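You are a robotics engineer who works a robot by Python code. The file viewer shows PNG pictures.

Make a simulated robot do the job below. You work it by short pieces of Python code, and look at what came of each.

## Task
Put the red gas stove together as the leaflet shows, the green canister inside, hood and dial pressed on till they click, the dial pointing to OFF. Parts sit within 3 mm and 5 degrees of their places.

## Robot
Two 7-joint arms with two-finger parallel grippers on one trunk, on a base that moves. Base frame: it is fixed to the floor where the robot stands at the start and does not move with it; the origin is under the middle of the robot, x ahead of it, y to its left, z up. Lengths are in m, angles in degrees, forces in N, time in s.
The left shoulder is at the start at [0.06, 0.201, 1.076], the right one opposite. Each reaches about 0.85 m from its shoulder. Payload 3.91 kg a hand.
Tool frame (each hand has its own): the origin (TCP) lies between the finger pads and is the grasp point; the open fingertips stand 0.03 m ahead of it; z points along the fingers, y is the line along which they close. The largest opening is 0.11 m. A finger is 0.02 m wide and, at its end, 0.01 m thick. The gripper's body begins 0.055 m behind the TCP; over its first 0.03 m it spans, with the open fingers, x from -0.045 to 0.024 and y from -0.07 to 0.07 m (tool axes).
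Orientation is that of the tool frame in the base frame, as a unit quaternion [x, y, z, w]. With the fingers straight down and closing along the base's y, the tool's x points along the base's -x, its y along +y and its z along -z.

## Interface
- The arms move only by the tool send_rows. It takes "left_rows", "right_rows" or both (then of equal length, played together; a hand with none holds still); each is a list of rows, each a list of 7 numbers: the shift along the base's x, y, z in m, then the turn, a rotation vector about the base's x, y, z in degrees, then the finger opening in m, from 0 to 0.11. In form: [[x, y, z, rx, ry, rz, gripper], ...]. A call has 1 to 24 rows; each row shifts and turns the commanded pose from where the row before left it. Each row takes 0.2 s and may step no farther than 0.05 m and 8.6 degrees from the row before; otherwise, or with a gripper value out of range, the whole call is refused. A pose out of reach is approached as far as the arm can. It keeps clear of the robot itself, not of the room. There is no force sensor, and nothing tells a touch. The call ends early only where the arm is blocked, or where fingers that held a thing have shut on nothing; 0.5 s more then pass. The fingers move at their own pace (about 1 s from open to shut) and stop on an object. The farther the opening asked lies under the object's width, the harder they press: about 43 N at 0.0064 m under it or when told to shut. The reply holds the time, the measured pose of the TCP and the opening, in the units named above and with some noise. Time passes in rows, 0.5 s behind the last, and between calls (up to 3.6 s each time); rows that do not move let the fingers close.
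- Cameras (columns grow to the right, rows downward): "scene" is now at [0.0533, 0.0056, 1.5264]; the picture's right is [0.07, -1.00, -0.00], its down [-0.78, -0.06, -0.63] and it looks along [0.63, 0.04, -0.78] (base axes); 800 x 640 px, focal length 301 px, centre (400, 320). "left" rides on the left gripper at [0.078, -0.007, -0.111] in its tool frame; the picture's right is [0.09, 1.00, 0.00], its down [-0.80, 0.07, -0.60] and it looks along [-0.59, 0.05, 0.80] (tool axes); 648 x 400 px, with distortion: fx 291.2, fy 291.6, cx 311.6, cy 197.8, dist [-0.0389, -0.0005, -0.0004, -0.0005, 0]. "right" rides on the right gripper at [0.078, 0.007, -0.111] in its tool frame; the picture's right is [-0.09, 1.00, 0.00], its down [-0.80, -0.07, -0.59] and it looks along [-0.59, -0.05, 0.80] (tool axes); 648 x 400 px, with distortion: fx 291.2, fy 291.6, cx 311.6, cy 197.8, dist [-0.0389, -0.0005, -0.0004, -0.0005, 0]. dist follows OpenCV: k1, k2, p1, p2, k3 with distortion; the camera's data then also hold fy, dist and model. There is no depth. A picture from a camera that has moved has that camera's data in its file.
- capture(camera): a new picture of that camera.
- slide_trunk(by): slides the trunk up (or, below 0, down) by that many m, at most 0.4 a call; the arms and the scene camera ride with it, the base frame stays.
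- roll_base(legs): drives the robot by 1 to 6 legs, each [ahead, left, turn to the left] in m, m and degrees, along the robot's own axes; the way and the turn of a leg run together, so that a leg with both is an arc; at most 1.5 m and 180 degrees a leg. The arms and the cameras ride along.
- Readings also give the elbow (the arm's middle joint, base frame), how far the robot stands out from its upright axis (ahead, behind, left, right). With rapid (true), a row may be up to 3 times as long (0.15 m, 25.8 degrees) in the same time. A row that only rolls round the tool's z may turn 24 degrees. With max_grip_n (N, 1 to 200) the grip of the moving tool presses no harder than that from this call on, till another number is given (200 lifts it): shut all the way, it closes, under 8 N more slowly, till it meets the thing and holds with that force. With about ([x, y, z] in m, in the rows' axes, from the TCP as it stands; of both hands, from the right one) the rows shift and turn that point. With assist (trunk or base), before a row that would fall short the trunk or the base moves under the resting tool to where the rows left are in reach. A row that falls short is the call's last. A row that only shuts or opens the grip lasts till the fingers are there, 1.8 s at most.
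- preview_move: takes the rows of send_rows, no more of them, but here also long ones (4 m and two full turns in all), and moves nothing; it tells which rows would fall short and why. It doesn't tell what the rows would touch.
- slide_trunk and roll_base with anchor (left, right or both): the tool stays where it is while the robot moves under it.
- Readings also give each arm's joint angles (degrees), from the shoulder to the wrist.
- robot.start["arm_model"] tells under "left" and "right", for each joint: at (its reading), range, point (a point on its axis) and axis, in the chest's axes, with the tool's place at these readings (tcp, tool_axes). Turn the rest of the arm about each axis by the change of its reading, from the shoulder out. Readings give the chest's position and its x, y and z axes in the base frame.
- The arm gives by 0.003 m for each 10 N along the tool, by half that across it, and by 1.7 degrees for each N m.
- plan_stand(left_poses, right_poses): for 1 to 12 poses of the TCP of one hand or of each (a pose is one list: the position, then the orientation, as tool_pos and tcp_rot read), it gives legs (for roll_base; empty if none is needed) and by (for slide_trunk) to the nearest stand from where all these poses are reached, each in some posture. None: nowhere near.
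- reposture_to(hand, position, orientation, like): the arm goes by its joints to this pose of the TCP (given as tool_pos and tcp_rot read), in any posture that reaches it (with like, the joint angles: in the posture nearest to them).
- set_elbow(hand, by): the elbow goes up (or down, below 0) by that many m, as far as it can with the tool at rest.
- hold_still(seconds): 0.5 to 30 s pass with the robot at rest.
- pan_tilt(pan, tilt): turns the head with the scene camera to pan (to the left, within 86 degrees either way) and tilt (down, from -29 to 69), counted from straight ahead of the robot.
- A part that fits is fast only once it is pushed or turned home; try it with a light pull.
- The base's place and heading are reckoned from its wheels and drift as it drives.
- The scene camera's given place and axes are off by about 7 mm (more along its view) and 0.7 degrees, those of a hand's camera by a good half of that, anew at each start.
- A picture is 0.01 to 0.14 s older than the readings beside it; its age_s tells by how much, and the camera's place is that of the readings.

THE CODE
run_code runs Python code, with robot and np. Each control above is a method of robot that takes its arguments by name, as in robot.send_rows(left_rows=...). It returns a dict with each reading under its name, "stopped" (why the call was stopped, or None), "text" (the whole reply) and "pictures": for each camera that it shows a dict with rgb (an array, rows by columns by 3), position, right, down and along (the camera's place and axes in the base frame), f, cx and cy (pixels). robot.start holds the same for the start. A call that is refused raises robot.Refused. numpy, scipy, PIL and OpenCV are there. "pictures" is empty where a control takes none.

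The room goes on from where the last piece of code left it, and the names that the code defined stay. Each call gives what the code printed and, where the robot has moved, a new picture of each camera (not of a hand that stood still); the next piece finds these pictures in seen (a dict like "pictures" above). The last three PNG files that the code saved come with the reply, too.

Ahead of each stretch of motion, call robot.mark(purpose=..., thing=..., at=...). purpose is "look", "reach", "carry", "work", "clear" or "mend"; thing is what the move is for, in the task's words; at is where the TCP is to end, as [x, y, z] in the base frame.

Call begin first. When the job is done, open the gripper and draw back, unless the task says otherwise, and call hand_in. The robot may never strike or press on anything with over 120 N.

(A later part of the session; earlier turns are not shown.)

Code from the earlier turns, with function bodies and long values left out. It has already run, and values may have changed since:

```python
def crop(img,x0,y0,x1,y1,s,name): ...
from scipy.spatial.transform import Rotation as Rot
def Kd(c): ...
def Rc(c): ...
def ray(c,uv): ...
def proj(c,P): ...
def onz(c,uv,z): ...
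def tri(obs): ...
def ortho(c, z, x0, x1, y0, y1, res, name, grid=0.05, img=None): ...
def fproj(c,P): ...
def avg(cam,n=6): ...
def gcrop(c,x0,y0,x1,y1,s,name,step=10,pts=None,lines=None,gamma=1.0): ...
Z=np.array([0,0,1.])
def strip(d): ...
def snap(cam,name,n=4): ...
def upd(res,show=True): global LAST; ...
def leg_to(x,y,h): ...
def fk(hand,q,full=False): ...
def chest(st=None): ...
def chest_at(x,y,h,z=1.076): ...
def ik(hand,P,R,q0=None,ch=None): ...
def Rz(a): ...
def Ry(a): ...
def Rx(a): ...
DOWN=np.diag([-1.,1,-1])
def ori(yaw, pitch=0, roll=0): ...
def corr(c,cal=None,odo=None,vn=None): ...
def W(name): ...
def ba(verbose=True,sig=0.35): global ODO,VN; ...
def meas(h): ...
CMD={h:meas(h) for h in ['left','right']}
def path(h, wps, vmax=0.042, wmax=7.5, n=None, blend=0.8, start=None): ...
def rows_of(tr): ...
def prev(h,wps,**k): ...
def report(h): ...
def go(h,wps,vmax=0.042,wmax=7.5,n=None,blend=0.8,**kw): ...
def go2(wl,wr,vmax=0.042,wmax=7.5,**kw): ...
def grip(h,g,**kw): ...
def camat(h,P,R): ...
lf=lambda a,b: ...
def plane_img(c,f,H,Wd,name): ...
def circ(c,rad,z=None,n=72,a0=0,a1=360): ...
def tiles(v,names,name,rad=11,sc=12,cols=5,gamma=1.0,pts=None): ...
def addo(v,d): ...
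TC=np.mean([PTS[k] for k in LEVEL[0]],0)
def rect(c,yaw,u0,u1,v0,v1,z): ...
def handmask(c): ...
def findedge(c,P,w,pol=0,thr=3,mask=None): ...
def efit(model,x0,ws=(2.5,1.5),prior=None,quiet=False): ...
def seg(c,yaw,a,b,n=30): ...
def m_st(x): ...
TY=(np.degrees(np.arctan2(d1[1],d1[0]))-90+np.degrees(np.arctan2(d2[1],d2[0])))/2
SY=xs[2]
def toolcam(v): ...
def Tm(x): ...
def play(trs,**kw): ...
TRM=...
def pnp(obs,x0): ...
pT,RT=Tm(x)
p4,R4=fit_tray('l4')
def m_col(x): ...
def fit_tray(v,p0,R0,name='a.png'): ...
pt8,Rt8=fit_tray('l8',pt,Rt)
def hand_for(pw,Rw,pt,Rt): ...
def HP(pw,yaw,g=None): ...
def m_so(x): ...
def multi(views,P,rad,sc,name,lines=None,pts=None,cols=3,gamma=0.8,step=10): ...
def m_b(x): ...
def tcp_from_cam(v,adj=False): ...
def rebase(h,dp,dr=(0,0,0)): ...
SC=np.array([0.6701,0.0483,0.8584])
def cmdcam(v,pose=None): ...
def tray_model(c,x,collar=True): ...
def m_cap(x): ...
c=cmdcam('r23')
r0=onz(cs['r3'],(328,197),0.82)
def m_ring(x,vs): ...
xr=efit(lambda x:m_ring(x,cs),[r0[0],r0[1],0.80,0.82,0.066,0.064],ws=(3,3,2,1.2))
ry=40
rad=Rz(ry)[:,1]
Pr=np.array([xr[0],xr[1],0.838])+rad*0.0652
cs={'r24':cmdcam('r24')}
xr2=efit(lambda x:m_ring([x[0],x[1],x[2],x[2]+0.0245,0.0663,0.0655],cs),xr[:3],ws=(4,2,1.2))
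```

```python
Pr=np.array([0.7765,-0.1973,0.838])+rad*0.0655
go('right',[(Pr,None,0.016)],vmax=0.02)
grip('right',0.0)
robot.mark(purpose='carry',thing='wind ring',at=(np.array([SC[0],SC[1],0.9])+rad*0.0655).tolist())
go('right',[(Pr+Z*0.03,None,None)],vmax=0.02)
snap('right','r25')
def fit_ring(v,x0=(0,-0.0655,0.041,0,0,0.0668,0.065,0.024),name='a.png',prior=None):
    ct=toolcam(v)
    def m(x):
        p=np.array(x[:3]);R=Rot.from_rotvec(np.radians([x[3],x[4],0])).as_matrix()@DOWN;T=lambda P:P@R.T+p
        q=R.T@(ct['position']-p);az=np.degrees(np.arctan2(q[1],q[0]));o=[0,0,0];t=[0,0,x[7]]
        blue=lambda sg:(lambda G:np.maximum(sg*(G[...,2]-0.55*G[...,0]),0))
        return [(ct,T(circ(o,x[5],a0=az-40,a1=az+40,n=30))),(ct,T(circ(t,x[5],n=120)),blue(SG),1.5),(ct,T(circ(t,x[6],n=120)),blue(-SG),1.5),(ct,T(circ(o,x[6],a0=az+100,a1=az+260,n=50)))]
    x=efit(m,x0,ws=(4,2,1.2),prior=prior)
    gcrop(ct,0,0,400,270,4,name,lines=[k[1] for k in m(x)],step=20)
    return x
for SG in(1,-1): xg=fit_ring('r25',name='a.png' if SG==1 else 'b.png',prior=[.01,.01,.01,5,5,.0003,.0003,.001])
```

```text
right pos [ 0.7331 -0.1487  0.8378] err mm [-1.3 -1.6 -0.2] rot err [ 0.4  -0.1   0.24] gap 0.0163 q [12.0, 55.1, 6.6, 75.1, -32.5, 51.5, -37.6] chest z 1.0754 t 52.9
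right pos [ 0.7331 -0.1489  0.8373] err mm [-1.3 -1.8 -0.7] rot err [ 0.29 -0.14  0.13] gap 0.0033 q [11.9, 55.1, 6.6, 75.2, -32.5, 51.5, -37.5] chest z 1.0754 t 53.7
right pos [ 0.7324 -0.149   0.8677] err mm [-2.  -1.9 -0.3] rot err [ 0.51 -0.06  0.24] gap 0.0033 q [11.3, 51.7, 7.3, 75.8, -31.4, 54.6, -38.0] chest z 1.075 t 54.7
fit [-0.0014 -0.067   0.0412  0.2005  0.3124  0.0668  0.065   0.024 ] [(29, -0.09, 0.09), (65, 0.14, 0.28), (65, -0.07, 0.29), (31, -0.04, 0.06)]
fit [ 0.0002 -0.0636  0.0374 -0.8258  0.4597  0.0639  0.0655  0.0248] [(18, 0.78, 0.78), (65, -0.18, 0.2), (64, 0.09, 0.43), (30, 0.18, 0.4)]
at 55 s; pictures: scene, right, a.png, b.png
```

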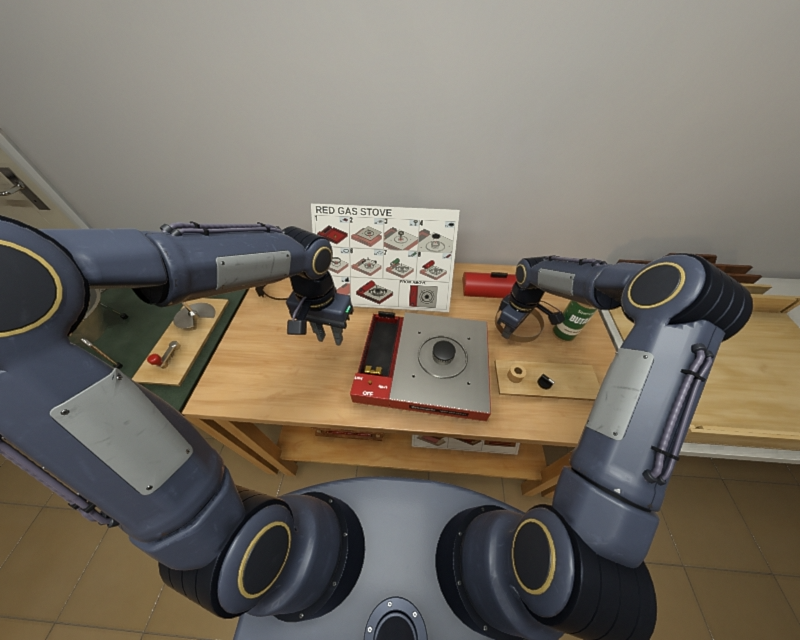

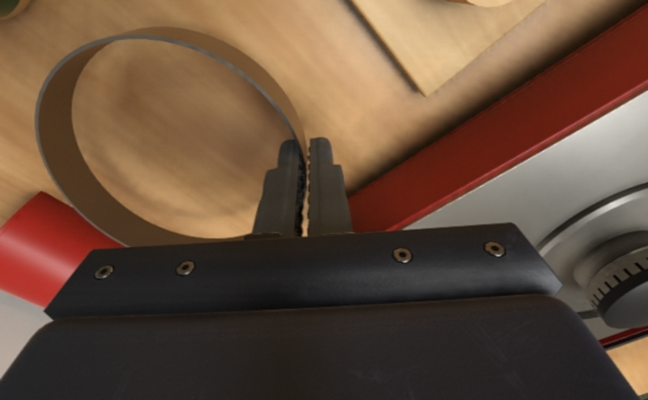

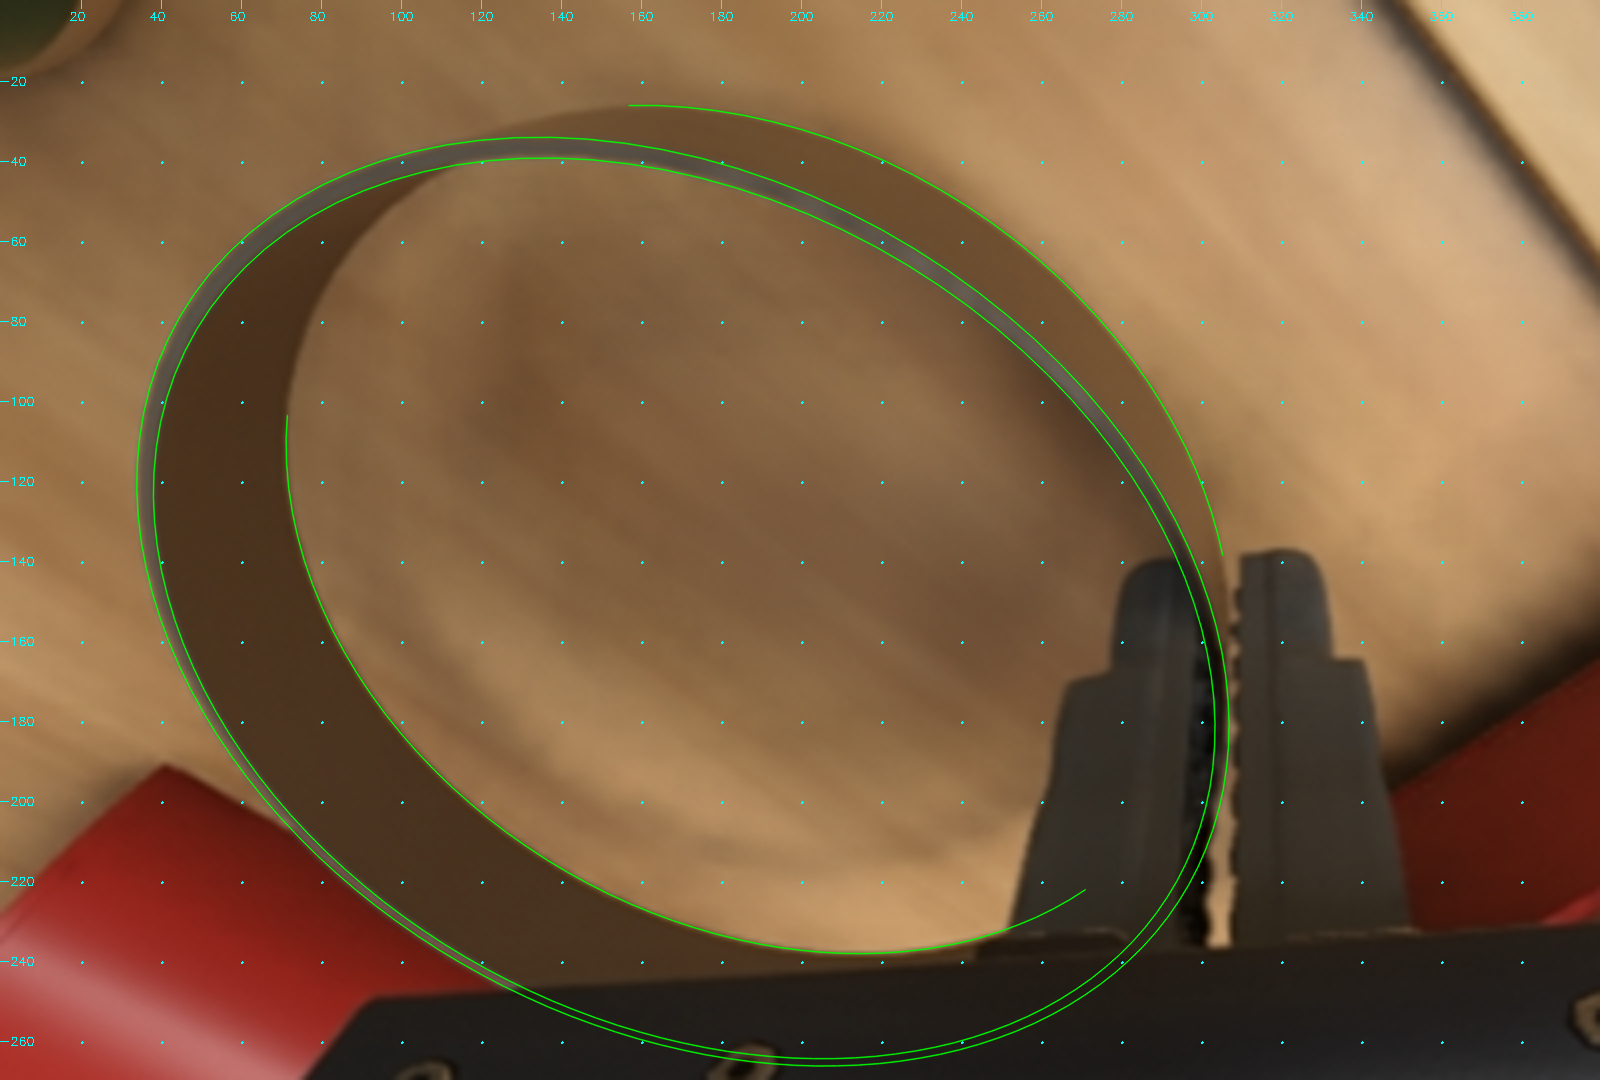

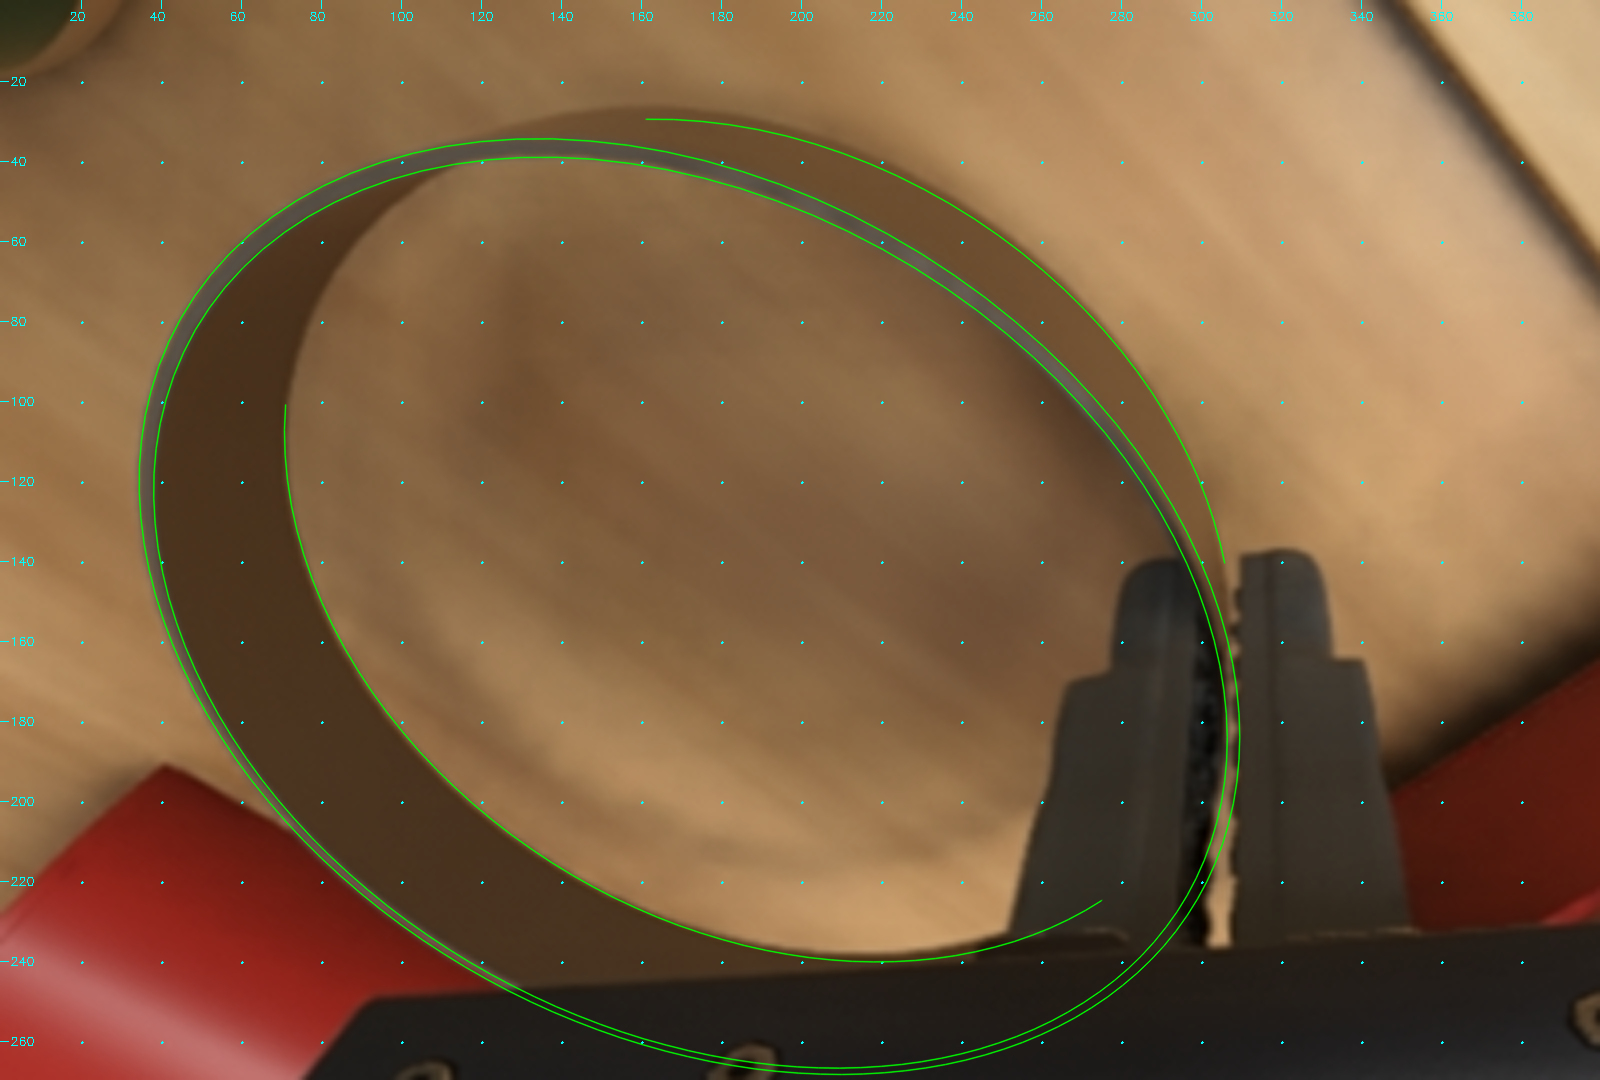

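```python
SG=1;xg=fit_ring('r25',name=None,prior=[.01,.01,.01,5,5,.0003,.0003,.001])
Rr_=ori(ry)
RP=lambda p,g=None:(np.array(p)-Rr_@xg[:3],Rr_,g)
go('right',[RP([0.775,-0.195,0.89]),RP([0.755,-0.15,0.92]),RP([0.675,0.037,0.92]),RP([0.671,0.048,0.90]),RP([0.671,0.048,0.872])],vmax=0.03)
snap('right','r26');snap('left','l26');snap('scene','s26')
xg=fit_ring('r26',xg,name='b.png',prior=[.001,.001,.001,.5,.5,.00003,.00003,.0001]) if False else xg
c=cmdcam('r26');xt=efit(lambda x:tray_model(c,x,False),[*SC,SY],ws=(4,2,1.2))
P,R=CMD['right'];pw=P+R@xg[:3]
gcrop(c,0,0,648,270,2.5,'a.png',step=0,lines=[k[1] for k in tray_model(c,xt,False)]+[circ(pw,0.065),circ(pw+Z*0.024,0.065),circ(xt,0.0635)])
gcrop(W('l26'),0,100,170,260,8,'c.png',gamma=0.7)
```

```text
fit [-0.0014 -0.067   0.0412  0.2005  0.3124  0.0668  0.065   0.024 ] [(29, -0.09, 0.09), (65, 0.14, 0.28), (65, -0.07, 0.29), (31, -0.04, 0.06)]
right pos [0.6252 0.0972 0.9153] err mm [-1.7 -1.2  2.1] rot err [-0.04  0.11  0.13] gap 0.0033 q [-17.2, 43.0, 9.5, 104.5, -34.6, 47.3, 1.7] chest z 1.0756 t 58.3
fit [  0.67     0.0484   0.8595 -15.3574] [None, (15, -0.31, 0.31), (14, 0.11, 0.11), (21, 0.03, 0.52), None, None, (9, 0.21, 0.21), None]
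at 58 s; pictures: scene, right, a.png, c.png
```

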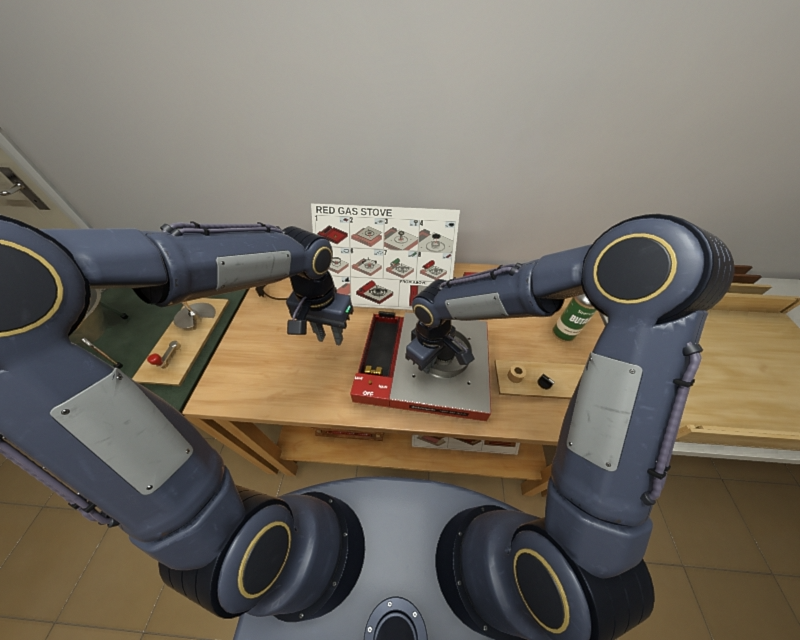

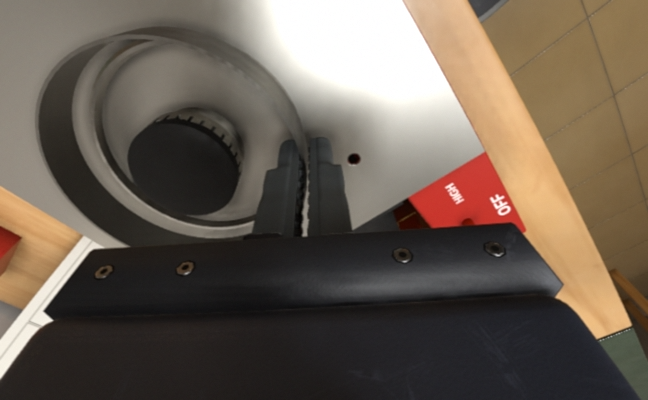

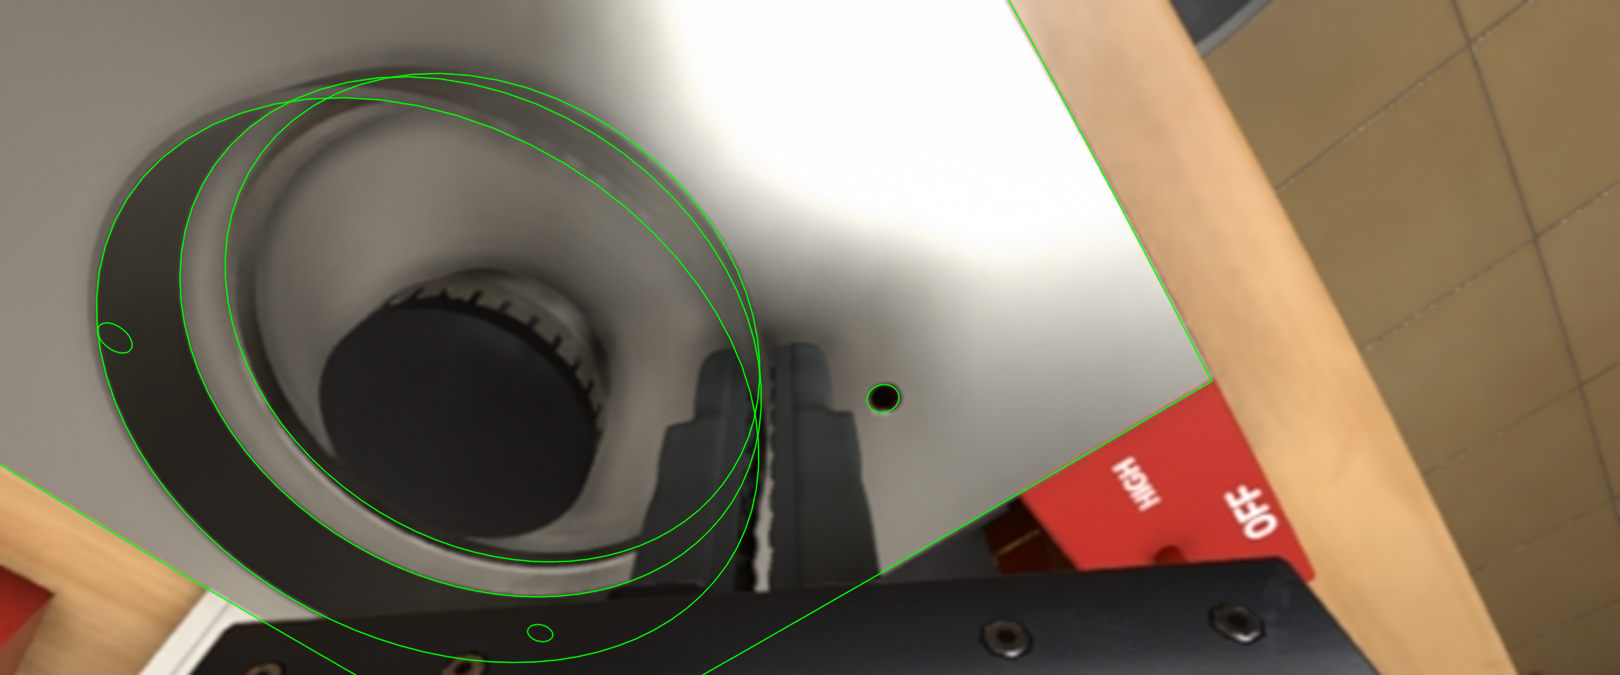

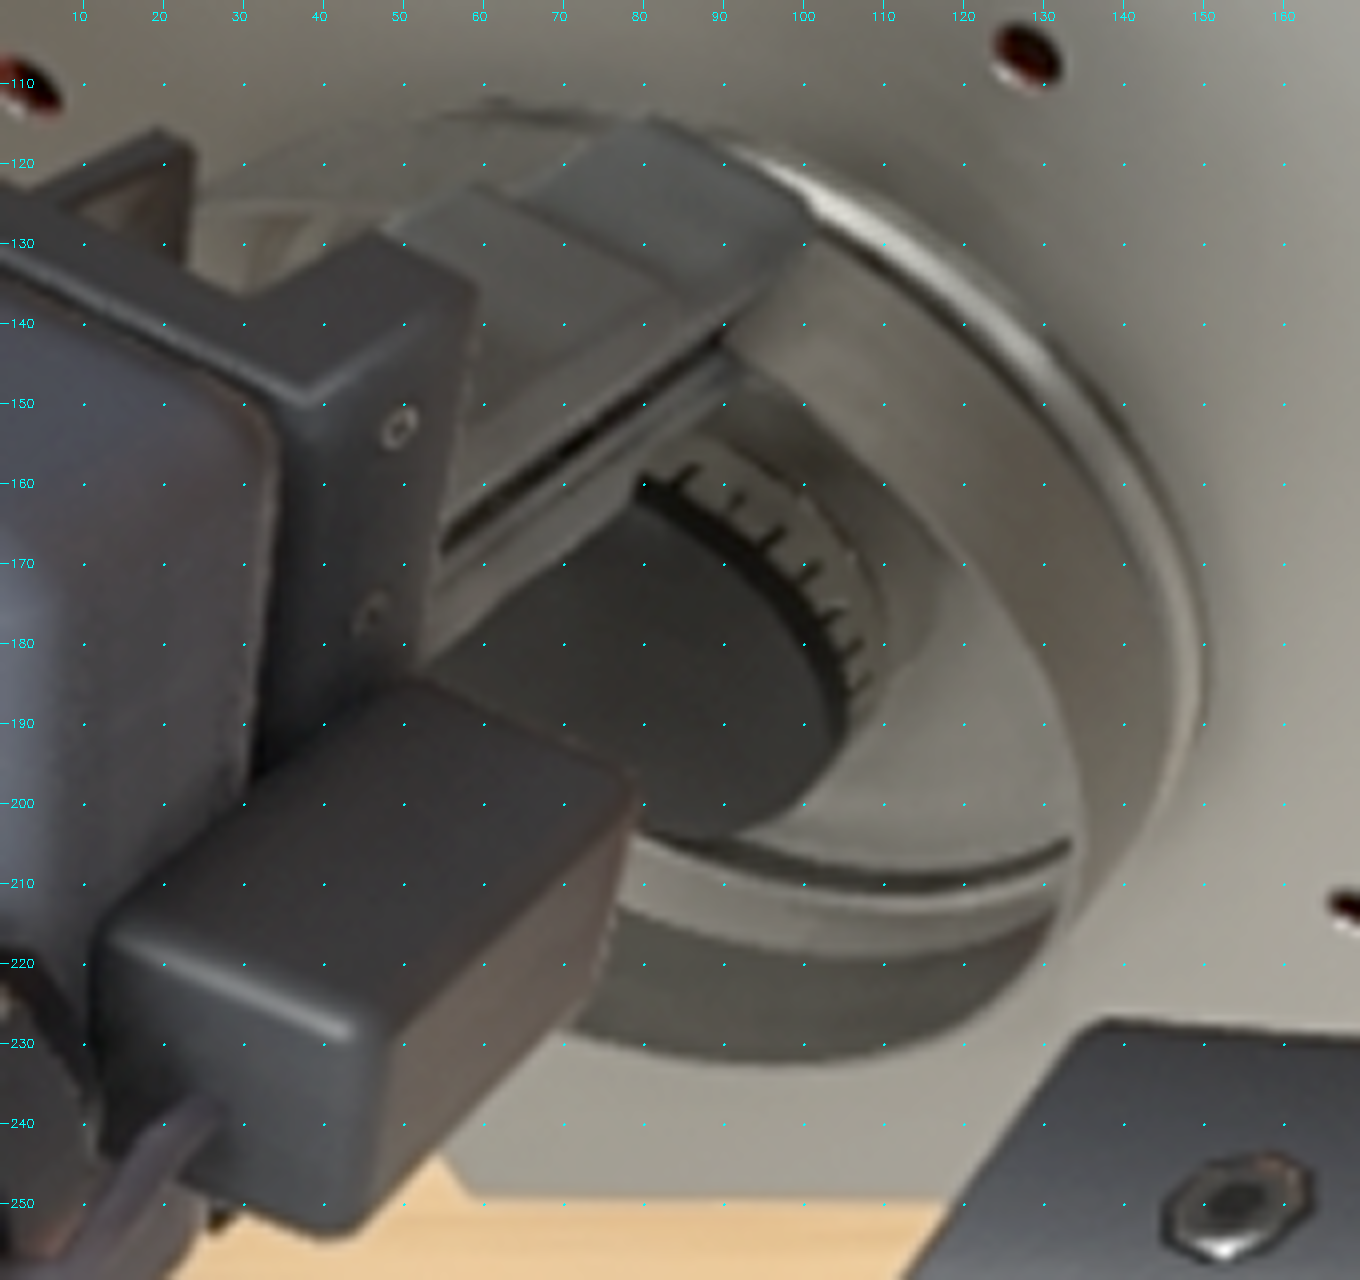

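```python
poses=[(W('l3'),TC,Rz(TY)),(toolcam('l4'),p4,R4),(toolcam('l8'),pt8,Rt8),(W('l5'),pT,RT)]
def bead(c,p,R,b):
    T=lambda P:P@R.T+p;az=np.degrees(np.arctan2(*((R.T@(c['position']-p))[[1,0]])))
    return [(c,T(circ([0,0,0],b[1],a0=az-80,a1=az+80,n=40))),(c,T(circ([0,0,b[0]],b[2],a0=az+100,a1=az+260,n=40))),(c,T(circ([0,0,b[0]],b[3],a0=az+100,a1=az+260,n=40))),(c,T(circ([0,0,0],b[4],a0=az+110,a1=az+250,n=40)))]
def m_bd(x): return sum([bead(c,p+R@np.r_[x[5+3*i:8+3*i]],R,x) for i,(c,p,R) in enumerate(poses)],[])
xbd=efit(m_bd,[0.005,0.0635,0.0625,0.0605,0.0605]+[0]*12,ws=(2,1.5,1),prior=[.01]*5+[.0003]*12)
gcrop(poses[1][0],190,20,450,245,5,'b.png',lines=[k[1] for k in m_bd(xbd)[4:8]],step=20)
def tray6(c,x,withbead=True):
    p=np.array(x[:3]);R=Rot.from_rotvec(np.radians([x[4],x[5],0])).as_matrix()@Rz(x[3]-90);T=lambda P:np.array(P)@R.T+p;a,b=0.1151,0.1334
    grey=lambda G:abs(G[...,2])
    o=[(c,T(np.linspace(p1,p2,80)),grey) for p1,p2 in[([a,-b,0],[a,b,0]),([-a,-b,0],[-a,b,0]),([-a,b,0],[a,b,0]),([-a,-b,0],[a,-b,0])]]
    o+=[(c,T(circ(TRM[k],0.0041,n=30)),0,10) for k in['hFL','hBR','hBL','hFR']]
    if withbead:o+=bead(c,p,R,xbd)[2:]
    return o
c=cmdcam('r26');xt=efit(lambda x:tray6(c,x),[0.672,0.049,0.858,-14.6,0,0],ws=(3,2,1.2),prior=[.01,.01,.005,.3,.05,.05])
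gcrop(c,0,0,648,270,2.5,'a.png',step=0,lines=[k[1] for k in tray6(c,xt)])
```

```text
fit [ 0.005   0.0634  0.0607  0.0605  0.0589 -0.0002  0.     -0.0005 -0.0001 -0.0001  0.0002 -0.0003  0.      0.0004 -0.0001  0.0003 -0.0001] [(38, -0.04, 0.2), (26, -0.07, 0.11), (31, 0.02, 0.15), (39, 0.01, 0.13), (34, 0.06, 0.23), (2, 1.2, 1.22), (3, 0.16, 0.18), (9, -0.07, 0.07), (35, 0.05, 0.25), (9, -0.09, 0.09), (13, 0.02, 0.14), (16, 0.07, 0.07), (34, 0.03, 0.24), (21, -0.05, 0.12), (27, 0.03, 0.13), (25, -0.01, 0.14)]
fit [  0.6709   0.0502   0.8587 -14.7904  -0.0447  -0.0895] [None, (24, -0.06, 0.07), (19, -0.63, 1.0), (36, -0.0, 0.04), None, None, None, None, (31, -0.08, 0.08), (27, 0.02, 0.12)]
at 58 s; pictures: b.png, a.png
```

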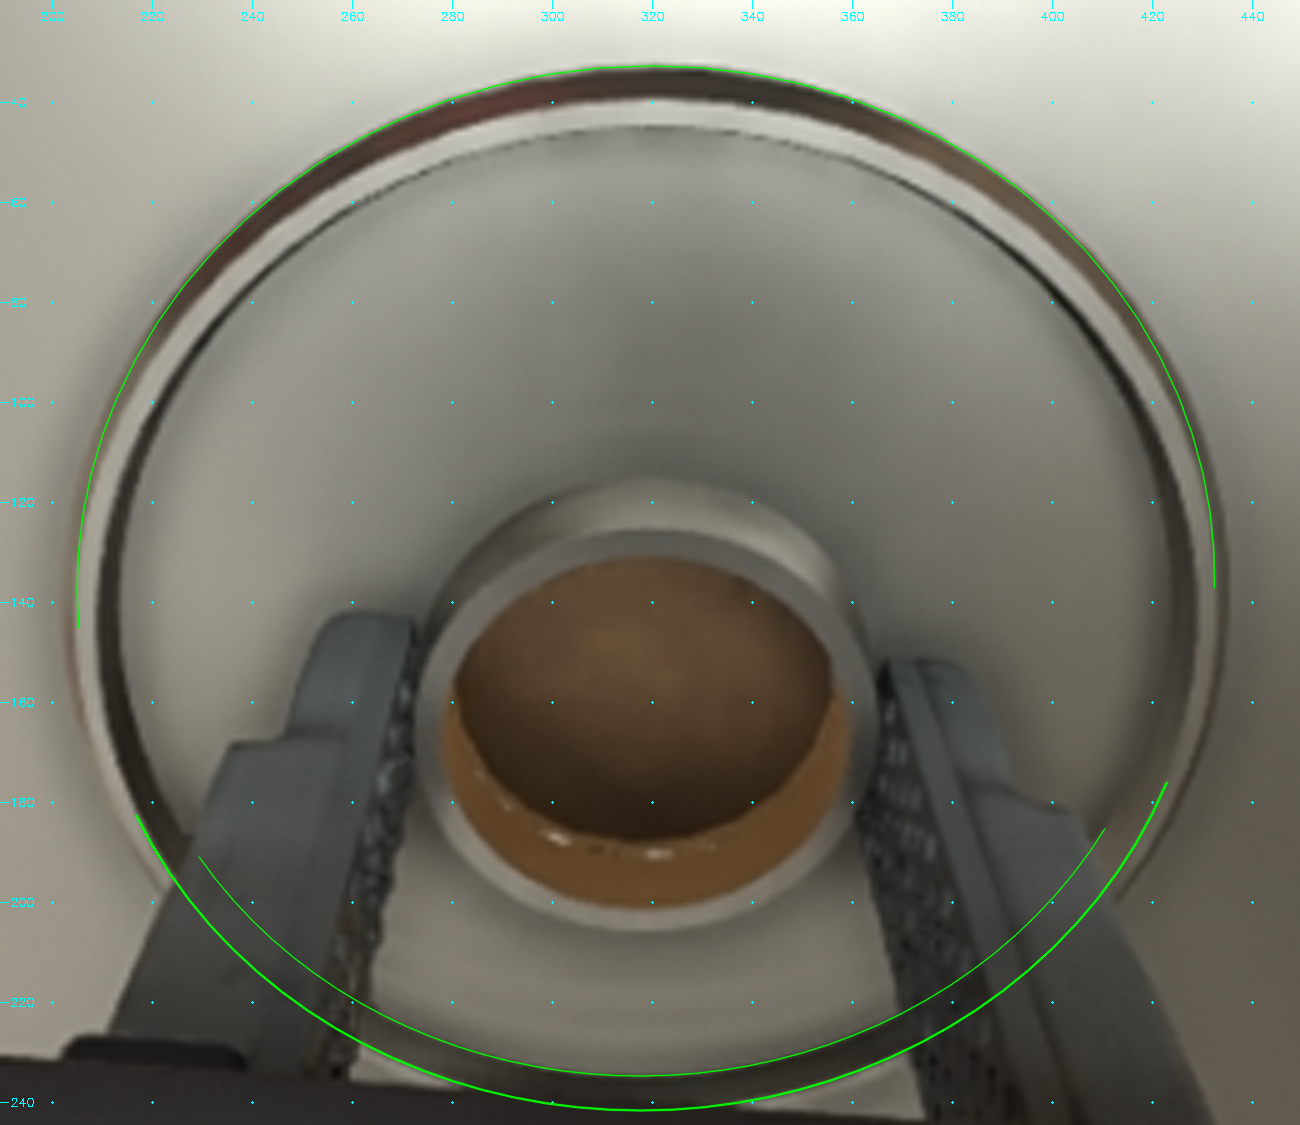

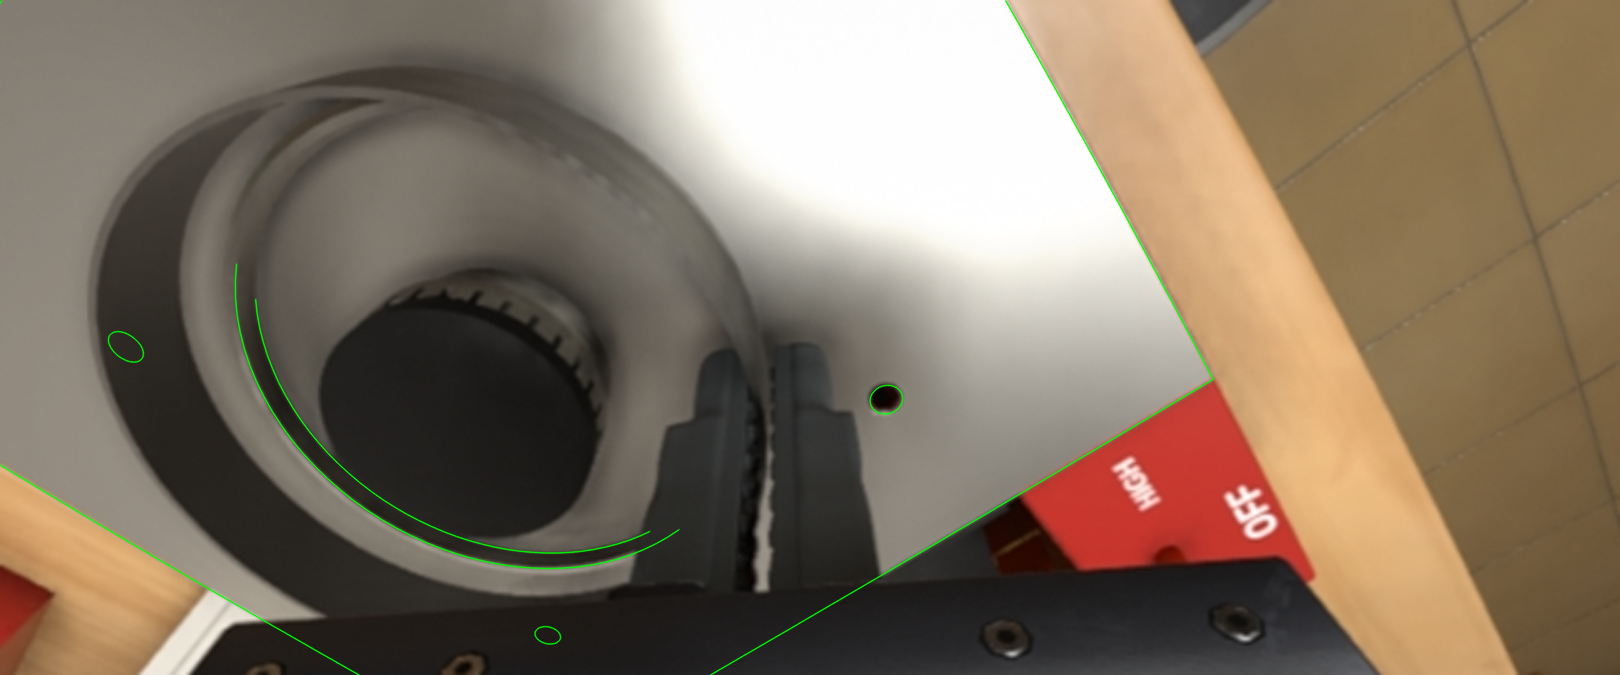

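```python
go('right',[RP([0.671,0.0498,0.868]),RP([0.671,0.0498,0.8568])],vmax=0.005)
snap('right','r27');snap('left','l27')
c=cmdcam('r27');xt=efit(lambda x:tray6(c,x),[0.671,0.05,0.857,-14.6,0,0],ws=(3,2,1.2),prior=[.01,.01,.005,.3,.1,.1])
P,R=CMD['right'];pw=P+R@xg[:3]
gcrop(c,0,0,400,270,4,'a.png',step=0,lines=[circ(pw,0.065)[::1]])
gcrop(W('l27'),0,100,170,260,8,'c.png',gamma=0.7)
```

```text
right pos [0.6267 0.0996 0.8993] err mm [-0.2 -0.6  1.3] rot err [ 0.08 -0.22  0.13] gap 0.0033 q [-17.6, 44.8, 8.5, 105.0, -35.8, 44.7, 2.9] chest z 1.0757 t 59.4
fit [  0.6711   0.0496   0.858  -14.8332   0.0651  -0.0816] [None, (22, 0.04, 0.08), (18, -0.27, 0.72), (35, -0.01, 0.11), None, None, (30, -0.16, 0.16), None, (20, 0.15, 0.16), (21, -0.08, 0.14)]
at 59 s; pictures: scene, right, a.png, c.png
```

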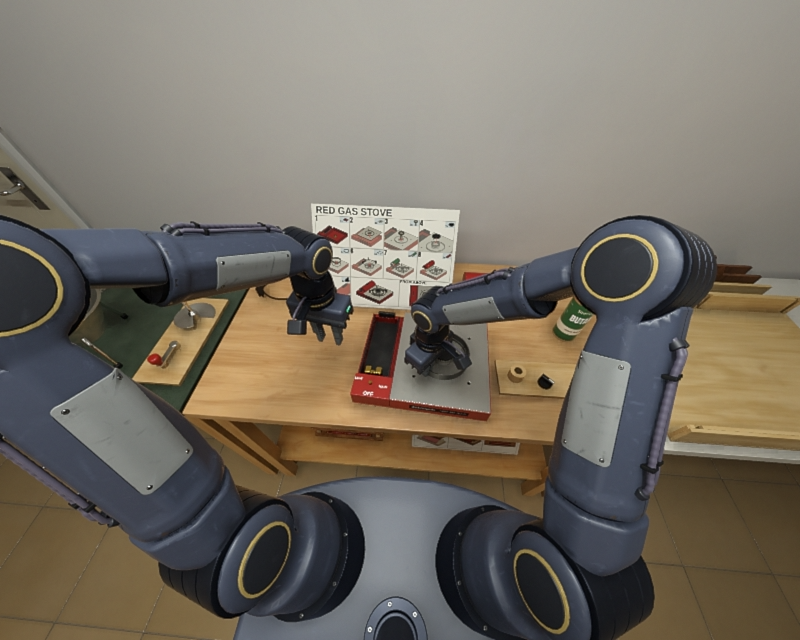

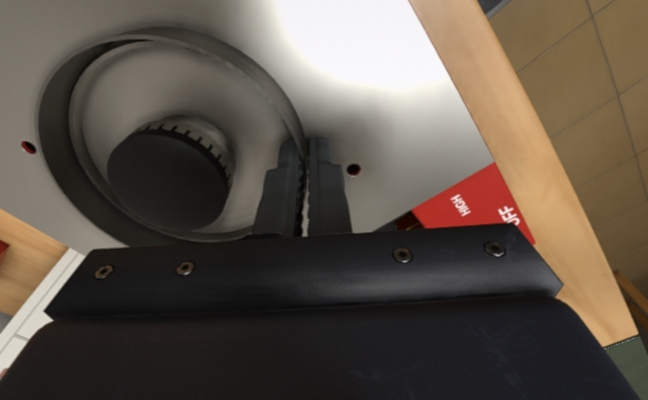

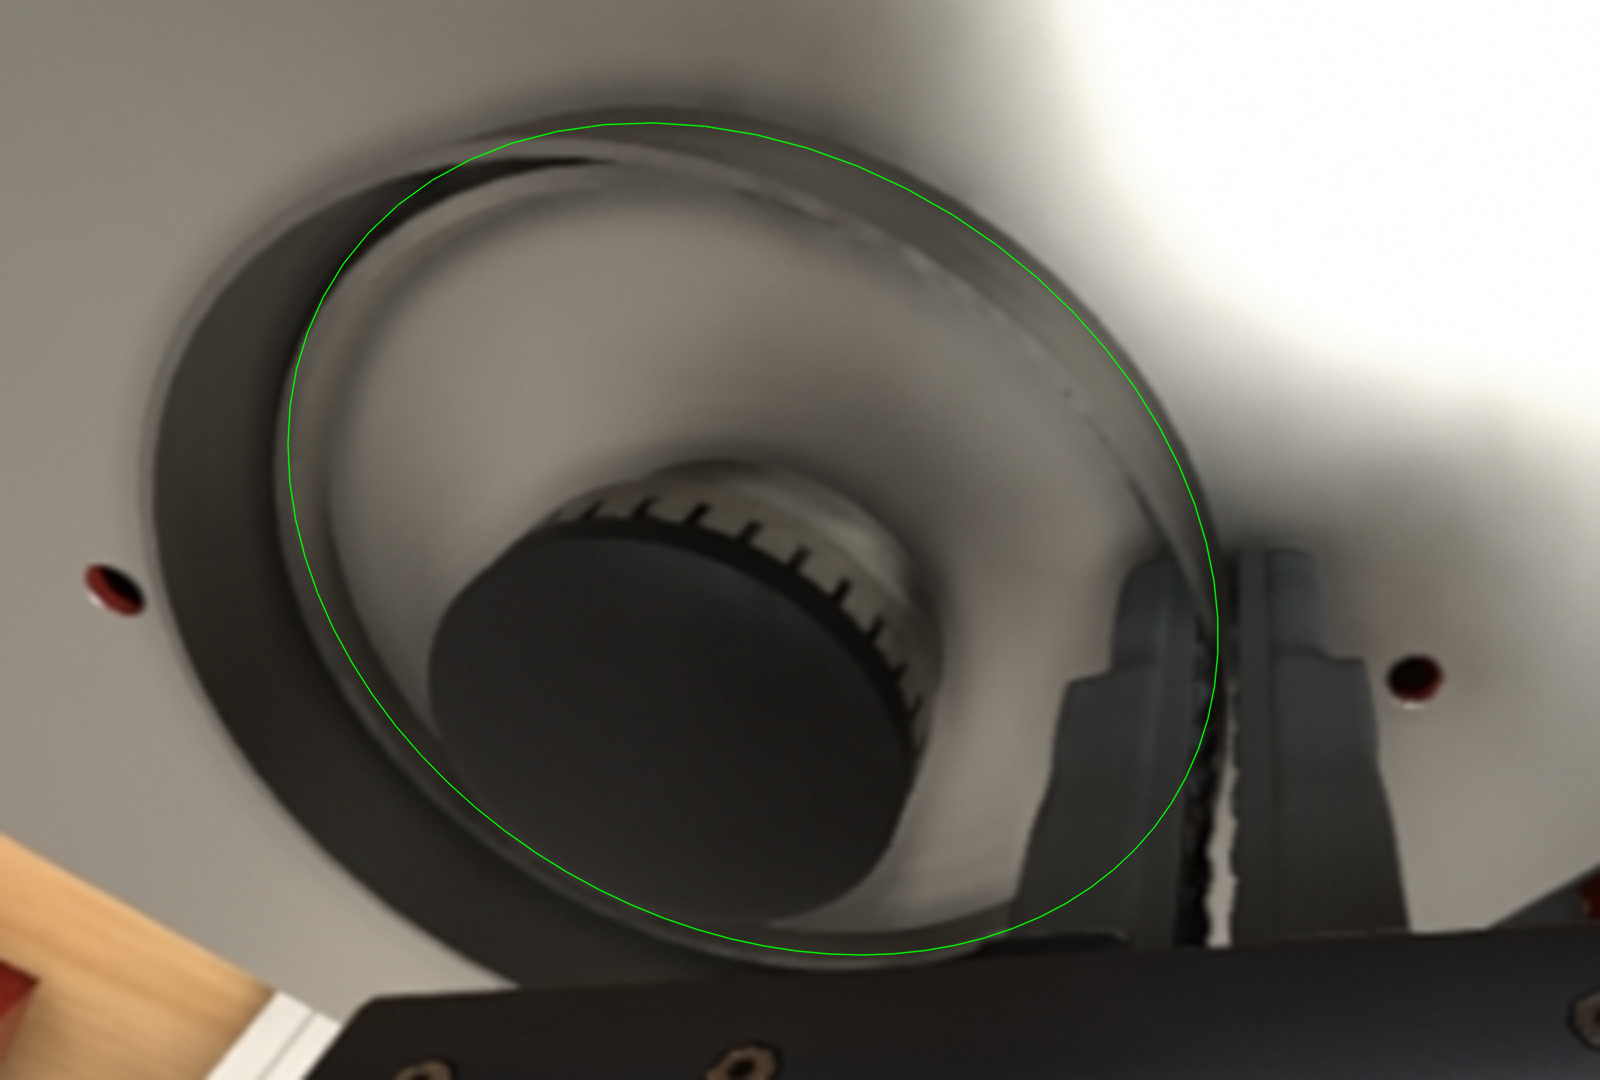

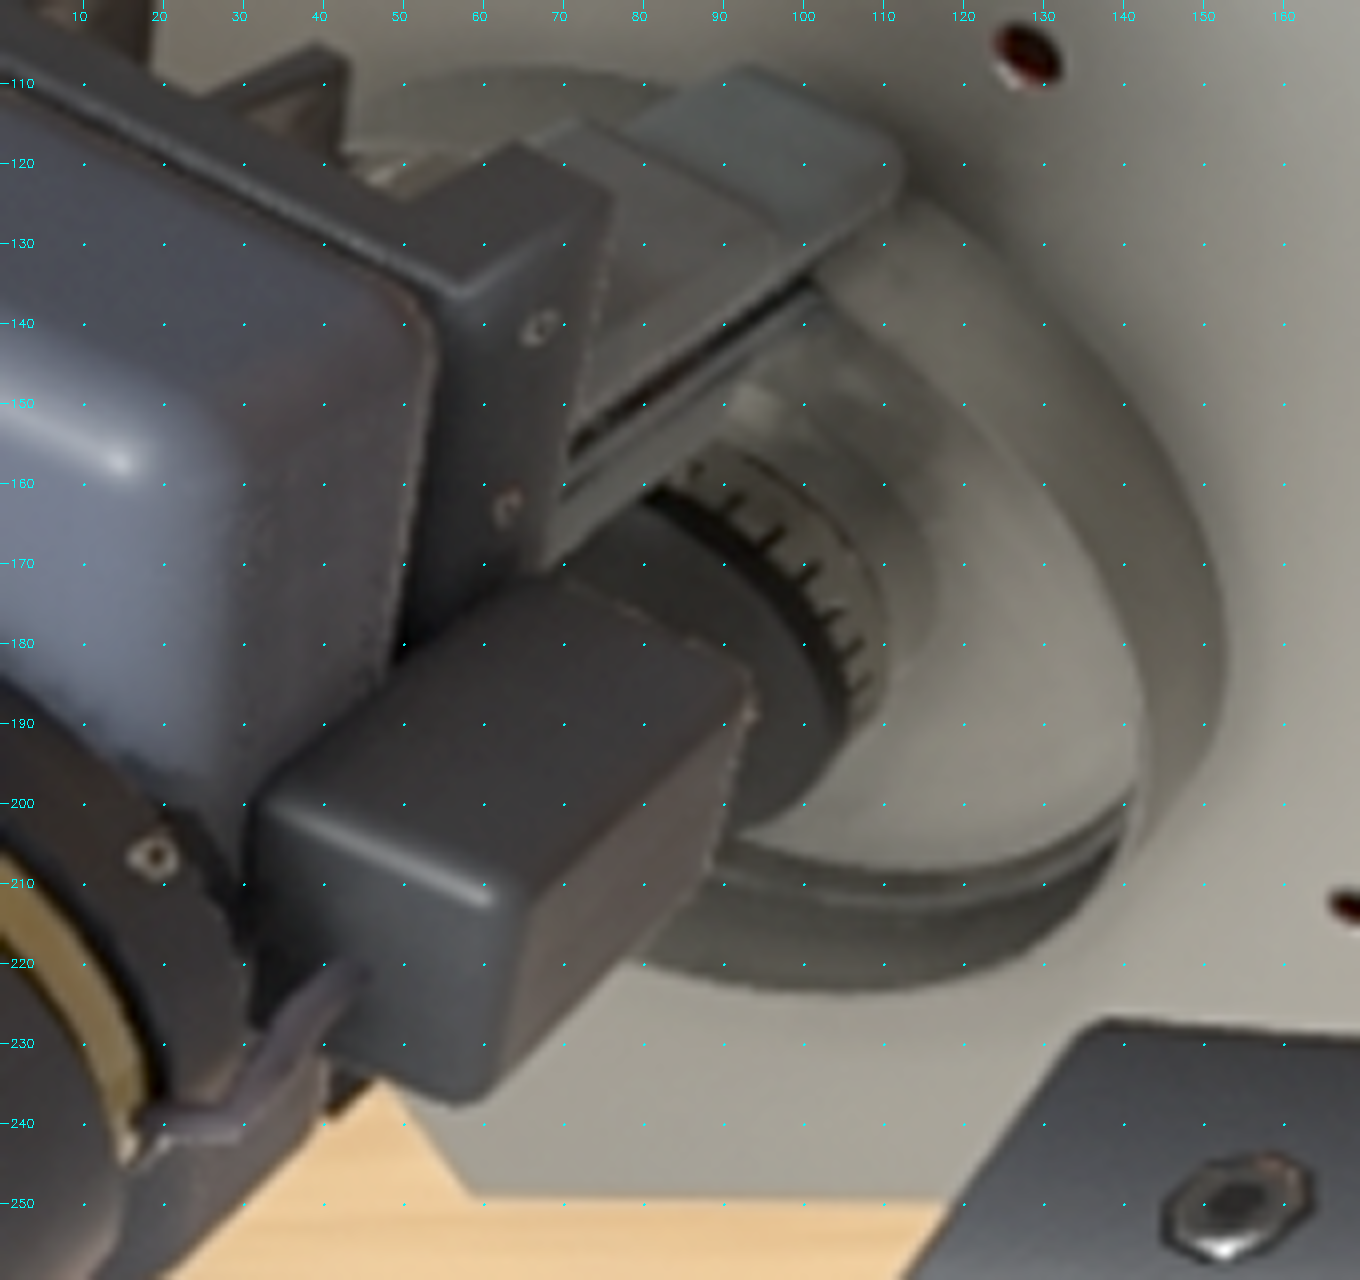

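```python
cs={v:W(v) for v in['s2','s10','l2','l1','r0','r15','r21','l12']}
p0=onz(cs['s10'],(287,281),0.805);print(p0)
multi(['s10','l2','r0','r15','r21','l12'],p0,60,4,'a.png',lines=[circ(p0,0.095)],step=20)
gcrop(cs['s10'],248,250,325,308,18,'b.png',gamma=0.6)
```

```text
[1.0545 0.5028 0.805 ]
at 59 s; pictures: a.png, b.png
```

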